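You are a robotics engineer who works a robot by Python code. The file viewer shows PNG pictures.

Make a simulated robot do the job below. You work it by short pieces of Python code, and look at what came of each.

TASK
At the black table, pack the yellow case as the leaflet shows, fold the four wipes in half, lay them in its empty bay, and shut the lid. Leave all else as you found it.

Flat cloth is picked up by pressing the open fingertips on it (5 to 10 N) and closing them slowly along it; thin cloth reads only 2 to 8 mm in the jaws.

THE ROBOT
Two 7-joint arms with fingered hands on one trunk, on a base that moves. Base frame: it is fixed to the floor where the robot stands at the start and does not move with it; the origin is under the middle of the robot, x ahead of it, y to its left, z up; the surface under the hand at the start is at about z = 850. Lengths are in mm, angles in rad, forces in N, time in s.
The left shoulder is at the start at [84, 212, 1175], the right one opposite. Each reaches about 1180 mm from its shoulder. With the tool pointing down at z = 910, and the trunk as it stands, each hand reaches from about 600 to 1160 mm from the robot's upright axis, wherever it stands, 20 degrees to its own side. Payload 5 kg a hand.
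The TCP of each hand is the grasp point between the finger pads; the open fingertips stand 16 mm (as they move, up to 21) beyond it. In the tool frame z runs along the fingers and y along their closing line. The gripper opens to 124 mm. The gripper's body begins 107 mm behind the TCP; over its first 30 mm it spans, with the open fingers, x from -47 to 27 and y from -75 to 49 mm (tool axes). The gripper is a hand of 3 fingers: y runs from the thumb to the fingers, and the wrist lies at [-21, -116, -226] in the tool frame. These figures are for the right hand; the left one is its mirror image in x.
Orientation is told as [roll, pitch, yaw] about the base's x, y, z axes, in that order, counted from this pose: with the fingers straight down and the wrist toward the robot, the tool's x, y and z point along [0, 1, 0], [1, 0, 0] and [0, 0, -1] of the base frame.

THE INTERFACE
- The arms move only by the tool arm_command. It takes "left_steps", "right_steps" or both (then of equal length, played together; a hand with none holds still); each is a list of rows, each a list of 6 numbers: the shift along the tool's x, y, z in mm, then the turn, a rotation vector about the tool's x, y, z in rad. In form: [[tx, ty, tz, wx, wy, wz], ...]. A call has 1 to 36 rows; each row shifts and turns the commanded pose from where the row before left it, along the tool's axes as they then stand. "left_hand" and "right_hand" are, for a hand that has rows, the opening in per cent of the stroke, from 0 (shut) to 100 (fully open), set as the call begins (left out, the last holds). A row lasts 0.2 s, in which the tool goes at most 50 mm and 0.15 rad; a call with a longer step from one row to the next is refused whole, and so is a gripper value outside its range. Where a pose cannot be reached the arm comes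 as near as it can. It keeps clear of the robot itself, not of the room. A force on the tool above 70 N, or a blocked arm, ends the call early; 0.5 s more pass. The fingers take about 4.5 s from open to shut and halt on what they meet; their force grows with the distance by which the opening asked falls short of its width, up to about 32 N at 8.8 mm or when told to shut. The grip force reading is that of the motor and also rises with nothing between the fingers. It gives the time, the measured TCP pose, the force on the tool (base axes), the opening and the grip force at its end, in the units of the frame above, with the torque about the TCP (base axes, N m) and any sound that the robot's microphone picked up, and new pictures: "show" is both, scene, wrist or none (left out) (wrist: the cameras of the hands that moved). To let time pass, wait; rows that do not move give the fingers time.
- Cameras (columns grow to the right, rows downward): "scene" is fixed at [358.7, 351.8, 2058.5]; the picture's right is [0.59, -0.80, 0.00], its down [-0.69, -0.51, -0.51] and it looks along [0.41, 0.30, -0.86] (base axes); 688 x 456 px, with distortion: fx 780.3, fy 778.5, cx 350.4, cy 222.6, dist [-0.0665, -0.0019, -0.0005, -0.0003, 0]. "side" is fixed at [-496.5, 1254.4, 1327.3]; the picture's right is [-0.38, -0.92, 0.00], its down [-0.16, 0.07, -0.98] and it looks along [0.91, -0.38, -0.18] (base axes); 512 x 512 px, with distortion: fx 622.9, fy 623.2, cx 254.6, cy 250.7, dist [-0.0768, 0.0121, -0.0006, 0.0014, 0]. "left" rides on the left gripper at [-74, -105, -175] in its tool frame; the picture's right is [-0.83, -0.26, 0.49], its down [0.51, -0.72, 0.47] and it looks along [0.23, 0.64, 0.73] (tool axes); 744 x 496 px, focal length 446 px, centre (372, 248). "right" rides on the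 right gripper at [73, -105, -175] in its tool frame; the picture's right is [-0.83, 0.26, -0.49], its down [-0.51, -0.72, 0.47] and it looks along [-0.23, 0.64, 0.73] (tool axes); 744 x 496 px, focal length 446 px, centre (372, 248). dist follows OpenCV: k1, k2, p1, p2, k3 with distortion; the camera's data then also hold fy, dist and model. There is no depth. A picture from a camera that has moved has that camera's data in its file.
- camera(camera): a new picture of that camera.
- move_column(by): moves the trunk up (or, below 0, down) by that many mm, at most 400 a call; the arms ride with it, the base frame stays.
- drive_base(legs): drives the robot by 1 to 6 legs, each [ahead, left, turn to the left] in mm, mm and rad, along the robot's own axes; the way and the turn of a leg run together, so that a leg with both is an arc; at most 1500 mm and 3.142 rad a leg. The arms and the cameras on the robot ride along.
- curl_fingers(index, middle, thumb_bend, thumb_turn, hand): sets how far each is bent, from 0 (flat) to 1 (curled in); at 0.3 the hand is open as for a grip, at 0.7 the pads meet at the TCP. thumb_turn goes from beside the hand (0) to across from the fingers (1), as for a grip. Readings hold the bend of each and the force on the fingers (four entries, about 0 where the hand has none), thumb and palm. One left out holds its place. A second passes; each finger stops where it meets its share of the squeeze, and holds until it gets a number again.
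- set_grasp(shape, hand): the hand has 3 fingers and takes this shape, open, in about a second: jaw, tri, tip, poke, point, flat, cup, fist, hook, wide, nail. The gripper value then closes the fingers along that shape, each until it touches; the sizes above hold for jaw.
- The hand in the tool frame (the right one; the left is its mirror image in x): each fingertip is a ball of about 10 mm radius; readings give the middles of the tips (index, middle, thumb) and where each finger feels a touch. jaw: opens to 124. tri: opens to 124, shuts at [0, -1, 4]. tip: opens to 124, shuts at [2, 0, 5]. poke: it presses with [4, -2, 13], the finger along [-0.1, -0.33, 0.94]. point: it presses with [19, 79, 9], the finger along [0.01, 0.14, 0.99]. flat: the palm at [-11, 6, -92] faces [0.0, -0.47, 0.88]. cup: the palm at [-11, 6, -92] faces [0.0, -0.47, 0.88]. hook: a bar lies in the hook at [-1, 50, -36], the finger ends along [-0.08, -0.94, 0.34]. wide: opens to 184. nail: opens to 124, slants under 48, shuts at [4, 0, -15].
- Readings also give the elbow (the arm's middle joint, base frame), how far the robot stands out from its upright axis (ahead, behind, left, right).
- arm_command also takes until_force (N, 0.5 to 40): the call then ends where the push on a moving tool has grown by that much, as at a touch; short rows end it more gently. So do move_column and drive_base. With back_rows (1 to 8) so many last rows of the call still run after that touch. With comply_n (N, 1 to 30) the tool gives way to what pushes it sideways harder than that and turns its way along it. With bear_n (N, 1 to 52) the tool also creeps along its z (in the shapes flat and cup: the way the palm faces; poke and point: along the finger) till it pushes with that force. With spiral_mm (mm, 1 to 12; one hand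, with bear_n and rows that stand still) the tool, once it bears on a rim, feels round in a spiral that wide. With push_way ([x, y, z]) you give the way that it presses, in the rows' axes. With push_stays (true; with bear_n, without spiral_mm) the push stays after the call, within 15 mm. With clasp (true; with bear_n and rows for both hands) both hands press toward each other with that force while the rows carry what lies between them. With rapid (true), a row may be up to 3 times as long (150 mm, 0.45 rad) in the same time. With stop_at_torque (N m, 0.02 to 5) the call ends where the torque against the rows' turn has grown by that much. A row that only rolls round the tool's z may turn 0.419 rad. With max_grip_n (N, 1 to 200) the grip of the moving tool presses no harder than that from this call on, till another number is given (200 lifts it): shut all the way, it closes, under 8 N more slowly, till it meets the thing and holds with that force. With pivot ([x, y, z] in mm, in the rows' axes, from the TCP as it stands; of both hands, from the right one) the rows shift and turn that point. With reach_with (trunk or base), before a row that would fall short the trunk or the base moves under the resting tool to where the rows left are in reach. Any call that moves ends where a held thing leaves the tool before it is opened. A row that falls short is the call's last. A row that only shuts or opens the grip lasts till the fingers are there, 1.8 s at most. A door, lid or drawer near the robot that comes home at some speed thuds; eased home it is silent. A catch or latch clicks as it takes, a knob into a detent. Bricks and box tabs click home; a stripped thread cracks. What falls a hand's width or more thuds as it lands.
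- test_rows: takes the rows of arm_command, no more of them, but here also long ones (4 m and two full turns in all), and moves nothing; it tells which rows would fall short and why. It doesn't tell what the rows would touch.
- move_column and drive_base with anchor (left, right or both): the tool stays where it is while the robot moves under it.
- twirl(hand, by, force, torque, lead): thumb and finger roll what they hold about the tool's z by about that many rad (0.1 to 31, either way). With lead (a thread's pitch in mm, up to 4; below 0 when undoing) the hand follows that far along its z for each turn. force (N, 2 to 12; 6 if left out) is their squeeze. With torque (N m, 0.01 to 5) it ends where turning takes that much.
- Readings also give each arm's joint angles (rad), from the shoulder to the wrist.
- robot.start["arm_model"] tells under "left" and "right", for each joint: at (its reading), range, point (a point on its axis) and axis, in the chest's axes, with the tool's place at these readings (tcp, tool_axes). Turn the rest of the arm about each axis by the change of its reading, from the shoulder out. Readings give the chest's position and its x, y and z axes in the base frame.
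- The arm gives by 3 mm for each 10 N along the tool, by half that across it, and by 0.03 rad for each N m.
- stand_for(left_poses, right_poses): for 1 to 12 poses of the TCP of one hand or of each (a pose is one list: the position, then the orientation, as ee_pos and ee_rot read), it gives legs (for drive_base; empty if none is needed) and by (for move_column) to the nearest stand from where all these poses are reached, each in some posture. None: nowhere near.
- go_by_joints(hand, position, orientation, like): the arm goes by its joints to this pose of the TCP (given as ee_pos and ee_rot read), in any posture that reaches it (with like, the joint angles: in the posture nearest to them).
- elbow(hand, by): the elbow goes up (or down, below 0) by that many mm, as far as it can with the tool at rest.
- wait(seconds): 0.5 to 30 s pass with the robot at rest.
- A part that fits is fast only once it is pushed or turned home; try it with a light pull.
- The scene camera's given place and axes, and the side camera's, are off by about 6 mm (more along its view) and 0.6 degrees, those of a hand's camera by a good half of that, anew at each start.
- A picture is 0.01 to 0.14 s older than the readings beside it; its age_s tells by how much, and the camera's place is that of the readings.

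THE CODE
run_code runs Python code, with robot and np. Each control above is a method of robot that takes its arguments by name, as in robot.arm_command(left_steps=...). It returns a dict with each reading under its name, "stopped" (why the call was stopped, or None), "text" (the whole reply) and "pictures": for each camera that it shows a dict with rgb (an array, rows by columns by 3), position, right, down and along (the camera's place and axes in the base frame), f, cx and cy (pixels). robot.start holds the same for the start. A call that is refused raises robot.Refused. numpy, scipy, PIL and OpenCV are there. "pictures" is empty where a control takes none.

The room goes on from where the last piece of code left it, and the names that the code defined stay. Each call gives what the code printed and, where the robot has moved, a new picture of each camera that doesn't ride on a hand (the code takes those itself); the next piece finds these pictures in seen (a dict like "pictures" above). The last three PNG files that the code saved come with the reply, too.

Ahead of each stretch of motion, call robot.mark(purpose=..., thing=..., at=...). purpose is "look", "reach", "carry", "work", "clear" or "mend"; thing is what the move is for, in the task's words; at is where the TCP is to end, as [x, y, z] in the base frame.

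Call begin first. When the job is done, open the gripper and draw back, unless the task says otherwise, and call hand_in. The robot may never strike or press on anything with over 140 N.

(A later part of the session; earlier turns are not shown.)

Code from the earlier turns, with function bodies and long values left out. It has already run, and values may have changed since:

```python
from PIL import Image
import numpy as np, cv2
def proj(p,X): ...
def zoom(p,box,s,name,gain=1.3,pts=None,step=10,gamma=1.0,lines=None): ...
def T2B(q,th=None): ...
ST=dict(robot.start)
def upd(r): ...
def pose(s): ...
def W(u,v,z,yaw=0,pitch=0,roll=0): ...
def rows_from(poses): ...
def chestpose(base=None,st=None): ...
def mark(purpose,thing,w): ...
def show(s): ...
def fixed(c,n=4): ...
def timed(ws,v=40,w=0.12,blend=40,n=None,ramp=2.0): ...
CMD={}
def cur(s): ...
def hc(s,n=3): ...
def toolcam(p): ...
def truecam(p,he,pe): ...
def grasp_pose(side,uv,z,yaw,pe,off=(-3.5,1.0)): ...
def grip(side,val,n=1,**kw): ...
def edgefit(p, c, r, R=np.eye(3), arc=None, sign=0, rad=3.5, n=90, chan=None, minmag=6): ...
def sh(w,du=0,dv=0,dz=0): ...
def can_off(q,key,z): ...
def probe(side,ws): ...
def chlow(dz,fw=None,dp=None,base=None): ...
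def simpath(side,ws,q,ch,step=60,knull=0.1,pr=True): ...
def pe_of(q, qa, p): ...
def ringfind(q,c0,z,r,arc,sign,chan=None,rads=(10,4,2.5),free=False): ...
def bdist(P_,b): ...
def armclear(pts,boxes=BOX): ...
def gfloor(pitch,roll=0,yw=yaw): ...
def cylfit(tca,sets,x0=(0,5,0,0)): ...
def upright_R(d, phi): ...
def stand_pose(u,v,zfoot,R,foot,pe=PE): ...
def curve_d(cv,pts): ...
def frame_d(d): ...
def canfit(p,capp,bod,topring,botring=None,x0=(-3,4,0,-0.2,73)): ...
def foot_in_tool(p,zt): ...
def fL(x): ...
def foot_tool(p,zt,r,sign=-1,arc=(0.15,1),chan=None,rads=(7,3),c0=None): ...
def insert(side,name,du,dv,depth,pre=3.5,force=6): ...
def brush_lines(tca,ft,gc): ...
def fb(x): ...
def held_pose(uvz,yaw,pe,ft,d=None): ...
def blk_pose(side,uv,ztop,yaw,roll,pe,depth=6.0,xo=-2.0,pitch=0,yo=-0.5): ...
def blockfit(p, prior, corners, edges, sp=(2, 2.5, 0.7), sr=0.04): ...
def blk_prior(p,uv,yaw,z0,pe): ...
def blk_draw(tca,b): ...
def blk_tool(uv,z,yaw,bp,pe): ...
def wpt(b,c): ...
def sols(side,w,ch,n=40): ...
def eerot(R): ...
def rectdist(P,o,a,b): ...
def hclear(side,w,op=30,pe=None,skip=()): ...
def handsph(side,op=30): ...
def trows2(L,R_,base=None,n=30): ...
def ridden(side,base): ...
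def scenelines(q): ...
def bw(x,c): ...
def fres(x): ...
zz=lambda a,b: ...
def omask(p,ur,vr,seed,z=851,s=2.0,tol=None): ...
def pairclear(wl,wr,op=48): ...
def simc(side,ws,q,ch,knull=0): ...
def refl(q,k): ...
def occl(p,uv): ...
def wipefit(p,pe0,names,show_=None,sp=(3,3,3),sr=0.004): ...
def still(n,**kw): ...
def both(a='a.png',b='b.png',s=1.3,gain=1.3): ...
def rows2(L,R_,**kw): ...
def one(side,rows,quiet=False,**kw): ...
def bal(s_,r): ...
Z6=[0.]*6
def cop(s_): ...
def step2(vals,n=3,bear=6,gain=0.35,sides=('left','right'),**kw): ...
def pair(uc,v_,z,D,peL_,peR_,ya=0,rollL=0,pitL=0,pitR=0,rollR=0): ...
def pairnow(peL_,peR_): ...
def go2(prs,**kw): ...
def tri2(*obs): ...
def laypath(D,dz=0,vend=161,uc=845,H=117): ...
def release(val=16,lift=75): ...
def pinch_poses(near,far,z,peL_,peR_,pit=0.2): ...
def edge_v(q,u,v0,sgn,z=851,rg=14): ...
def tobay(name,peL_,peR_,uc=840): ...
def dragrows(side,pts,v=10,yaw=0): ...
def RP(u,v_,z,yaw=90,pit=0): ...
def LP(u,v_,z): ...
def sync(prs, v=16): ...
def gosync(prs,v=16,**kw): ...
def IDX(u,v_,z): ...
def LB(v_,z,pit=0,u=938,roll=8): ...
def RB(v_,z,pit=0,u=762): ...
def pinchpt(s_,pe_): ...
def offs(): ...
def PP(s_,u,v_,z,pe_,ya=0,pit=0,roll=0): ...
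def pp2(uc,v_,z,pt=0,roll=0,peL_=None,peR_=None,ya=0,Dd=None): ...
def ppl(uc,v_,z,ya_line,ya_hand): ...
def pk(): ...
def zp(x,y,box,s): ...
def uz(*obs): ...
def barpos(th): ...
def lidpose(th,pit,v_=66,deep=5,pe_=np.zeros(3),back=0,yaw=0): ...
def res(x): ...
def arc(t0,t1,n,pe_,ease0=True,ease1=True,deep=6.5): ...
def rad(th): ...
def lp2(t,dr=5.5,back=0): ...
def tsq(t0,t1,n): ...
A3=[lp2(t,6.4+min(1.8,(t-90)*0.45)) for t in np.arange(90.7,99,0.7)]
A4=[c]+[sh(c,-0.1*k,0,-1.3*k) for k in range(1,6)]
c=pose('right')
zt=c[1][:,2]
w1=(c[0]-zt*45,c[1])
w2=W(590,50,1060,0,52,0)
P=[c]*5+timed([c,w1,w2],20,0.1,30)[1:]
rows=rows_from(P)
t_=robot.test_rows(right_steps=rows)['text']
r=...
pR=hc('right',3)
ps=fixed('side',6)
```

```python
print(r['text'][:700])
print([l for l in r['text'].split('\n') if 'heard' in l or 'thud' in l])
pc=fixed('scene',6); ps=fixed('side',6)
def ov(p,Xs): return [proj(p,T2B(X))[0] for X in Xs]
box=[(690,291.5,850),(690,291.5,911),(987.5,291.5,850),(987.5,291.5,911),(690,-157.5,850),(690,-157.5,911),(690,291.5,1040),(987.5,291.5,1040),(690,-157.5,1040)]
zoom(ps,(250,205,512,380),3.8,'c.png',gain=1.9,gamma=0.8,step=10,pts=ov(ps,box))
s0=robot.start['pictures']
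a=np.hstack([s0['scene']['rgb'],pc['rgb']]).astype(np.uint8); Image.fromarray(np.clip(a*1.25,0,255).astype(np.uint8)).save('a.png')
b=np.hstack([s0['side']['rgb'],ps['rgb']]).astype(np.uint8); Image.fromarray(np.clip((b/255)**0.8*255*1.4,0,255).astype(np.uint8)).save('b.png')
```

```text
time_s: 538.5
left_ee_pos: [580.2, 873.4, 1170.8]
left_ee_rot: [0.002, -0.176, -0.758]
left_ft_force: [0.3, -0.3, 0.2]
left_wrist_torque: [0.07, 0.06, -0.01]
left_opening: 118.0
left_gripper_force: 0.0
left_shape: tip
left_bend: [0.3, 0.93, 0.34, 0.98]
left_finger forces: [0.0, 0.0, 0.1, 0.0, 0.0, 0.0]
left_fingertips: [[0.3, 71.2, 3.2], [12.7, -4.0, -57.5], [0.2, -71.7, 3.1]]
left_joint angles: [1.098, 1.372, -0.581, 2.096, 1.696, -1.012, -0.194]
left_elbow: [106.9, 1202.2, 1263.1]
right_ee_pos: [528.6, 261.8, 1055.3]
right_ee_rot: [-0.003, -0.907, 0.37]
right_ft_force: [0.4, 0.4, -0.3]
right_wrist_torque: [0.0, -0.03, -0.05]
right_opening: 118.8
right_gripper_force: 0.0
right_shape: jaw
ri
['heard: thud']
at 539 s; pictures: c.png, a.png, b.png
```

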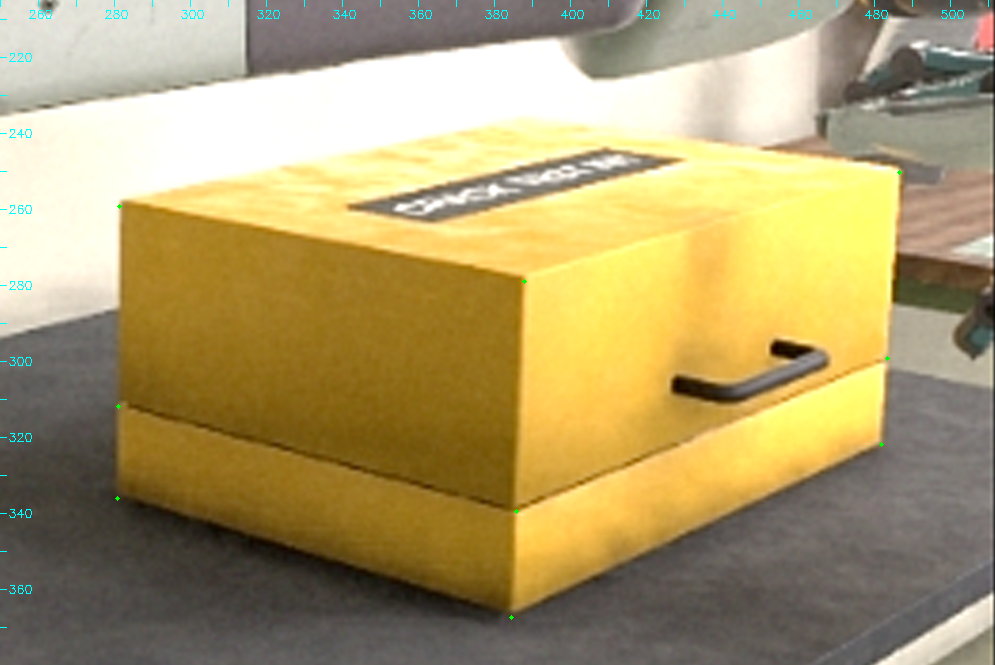

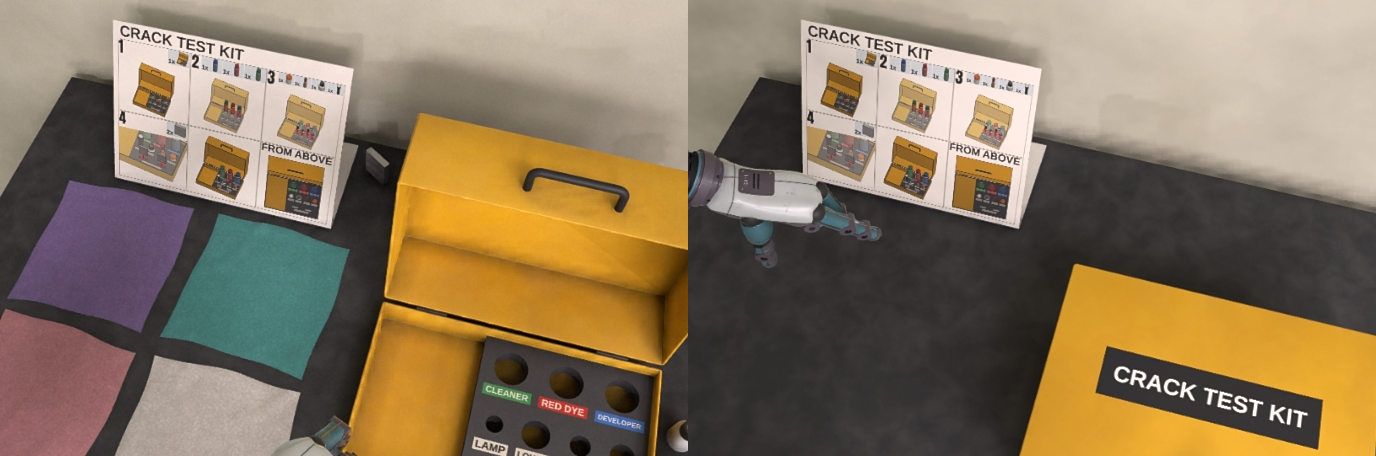

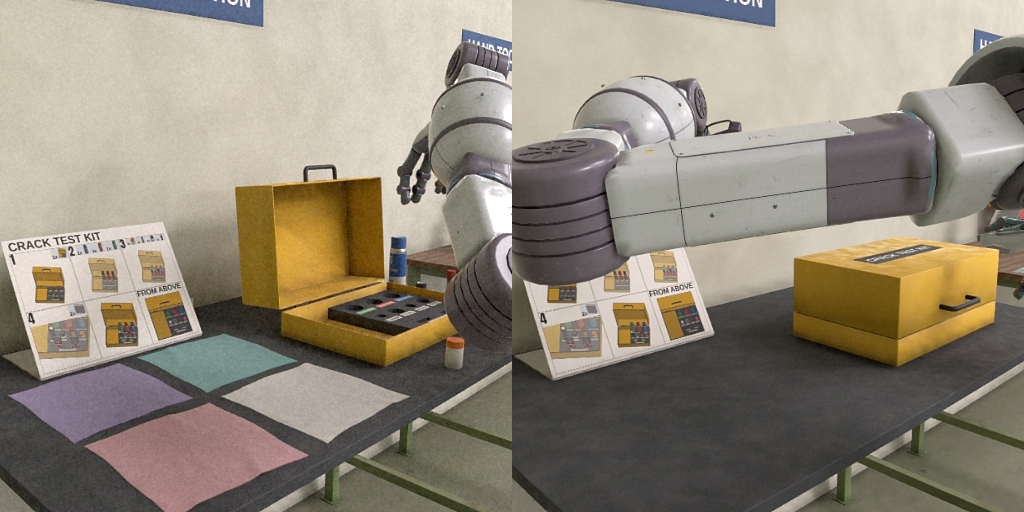

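Request:
hand_in()

```text
Handed in.
```

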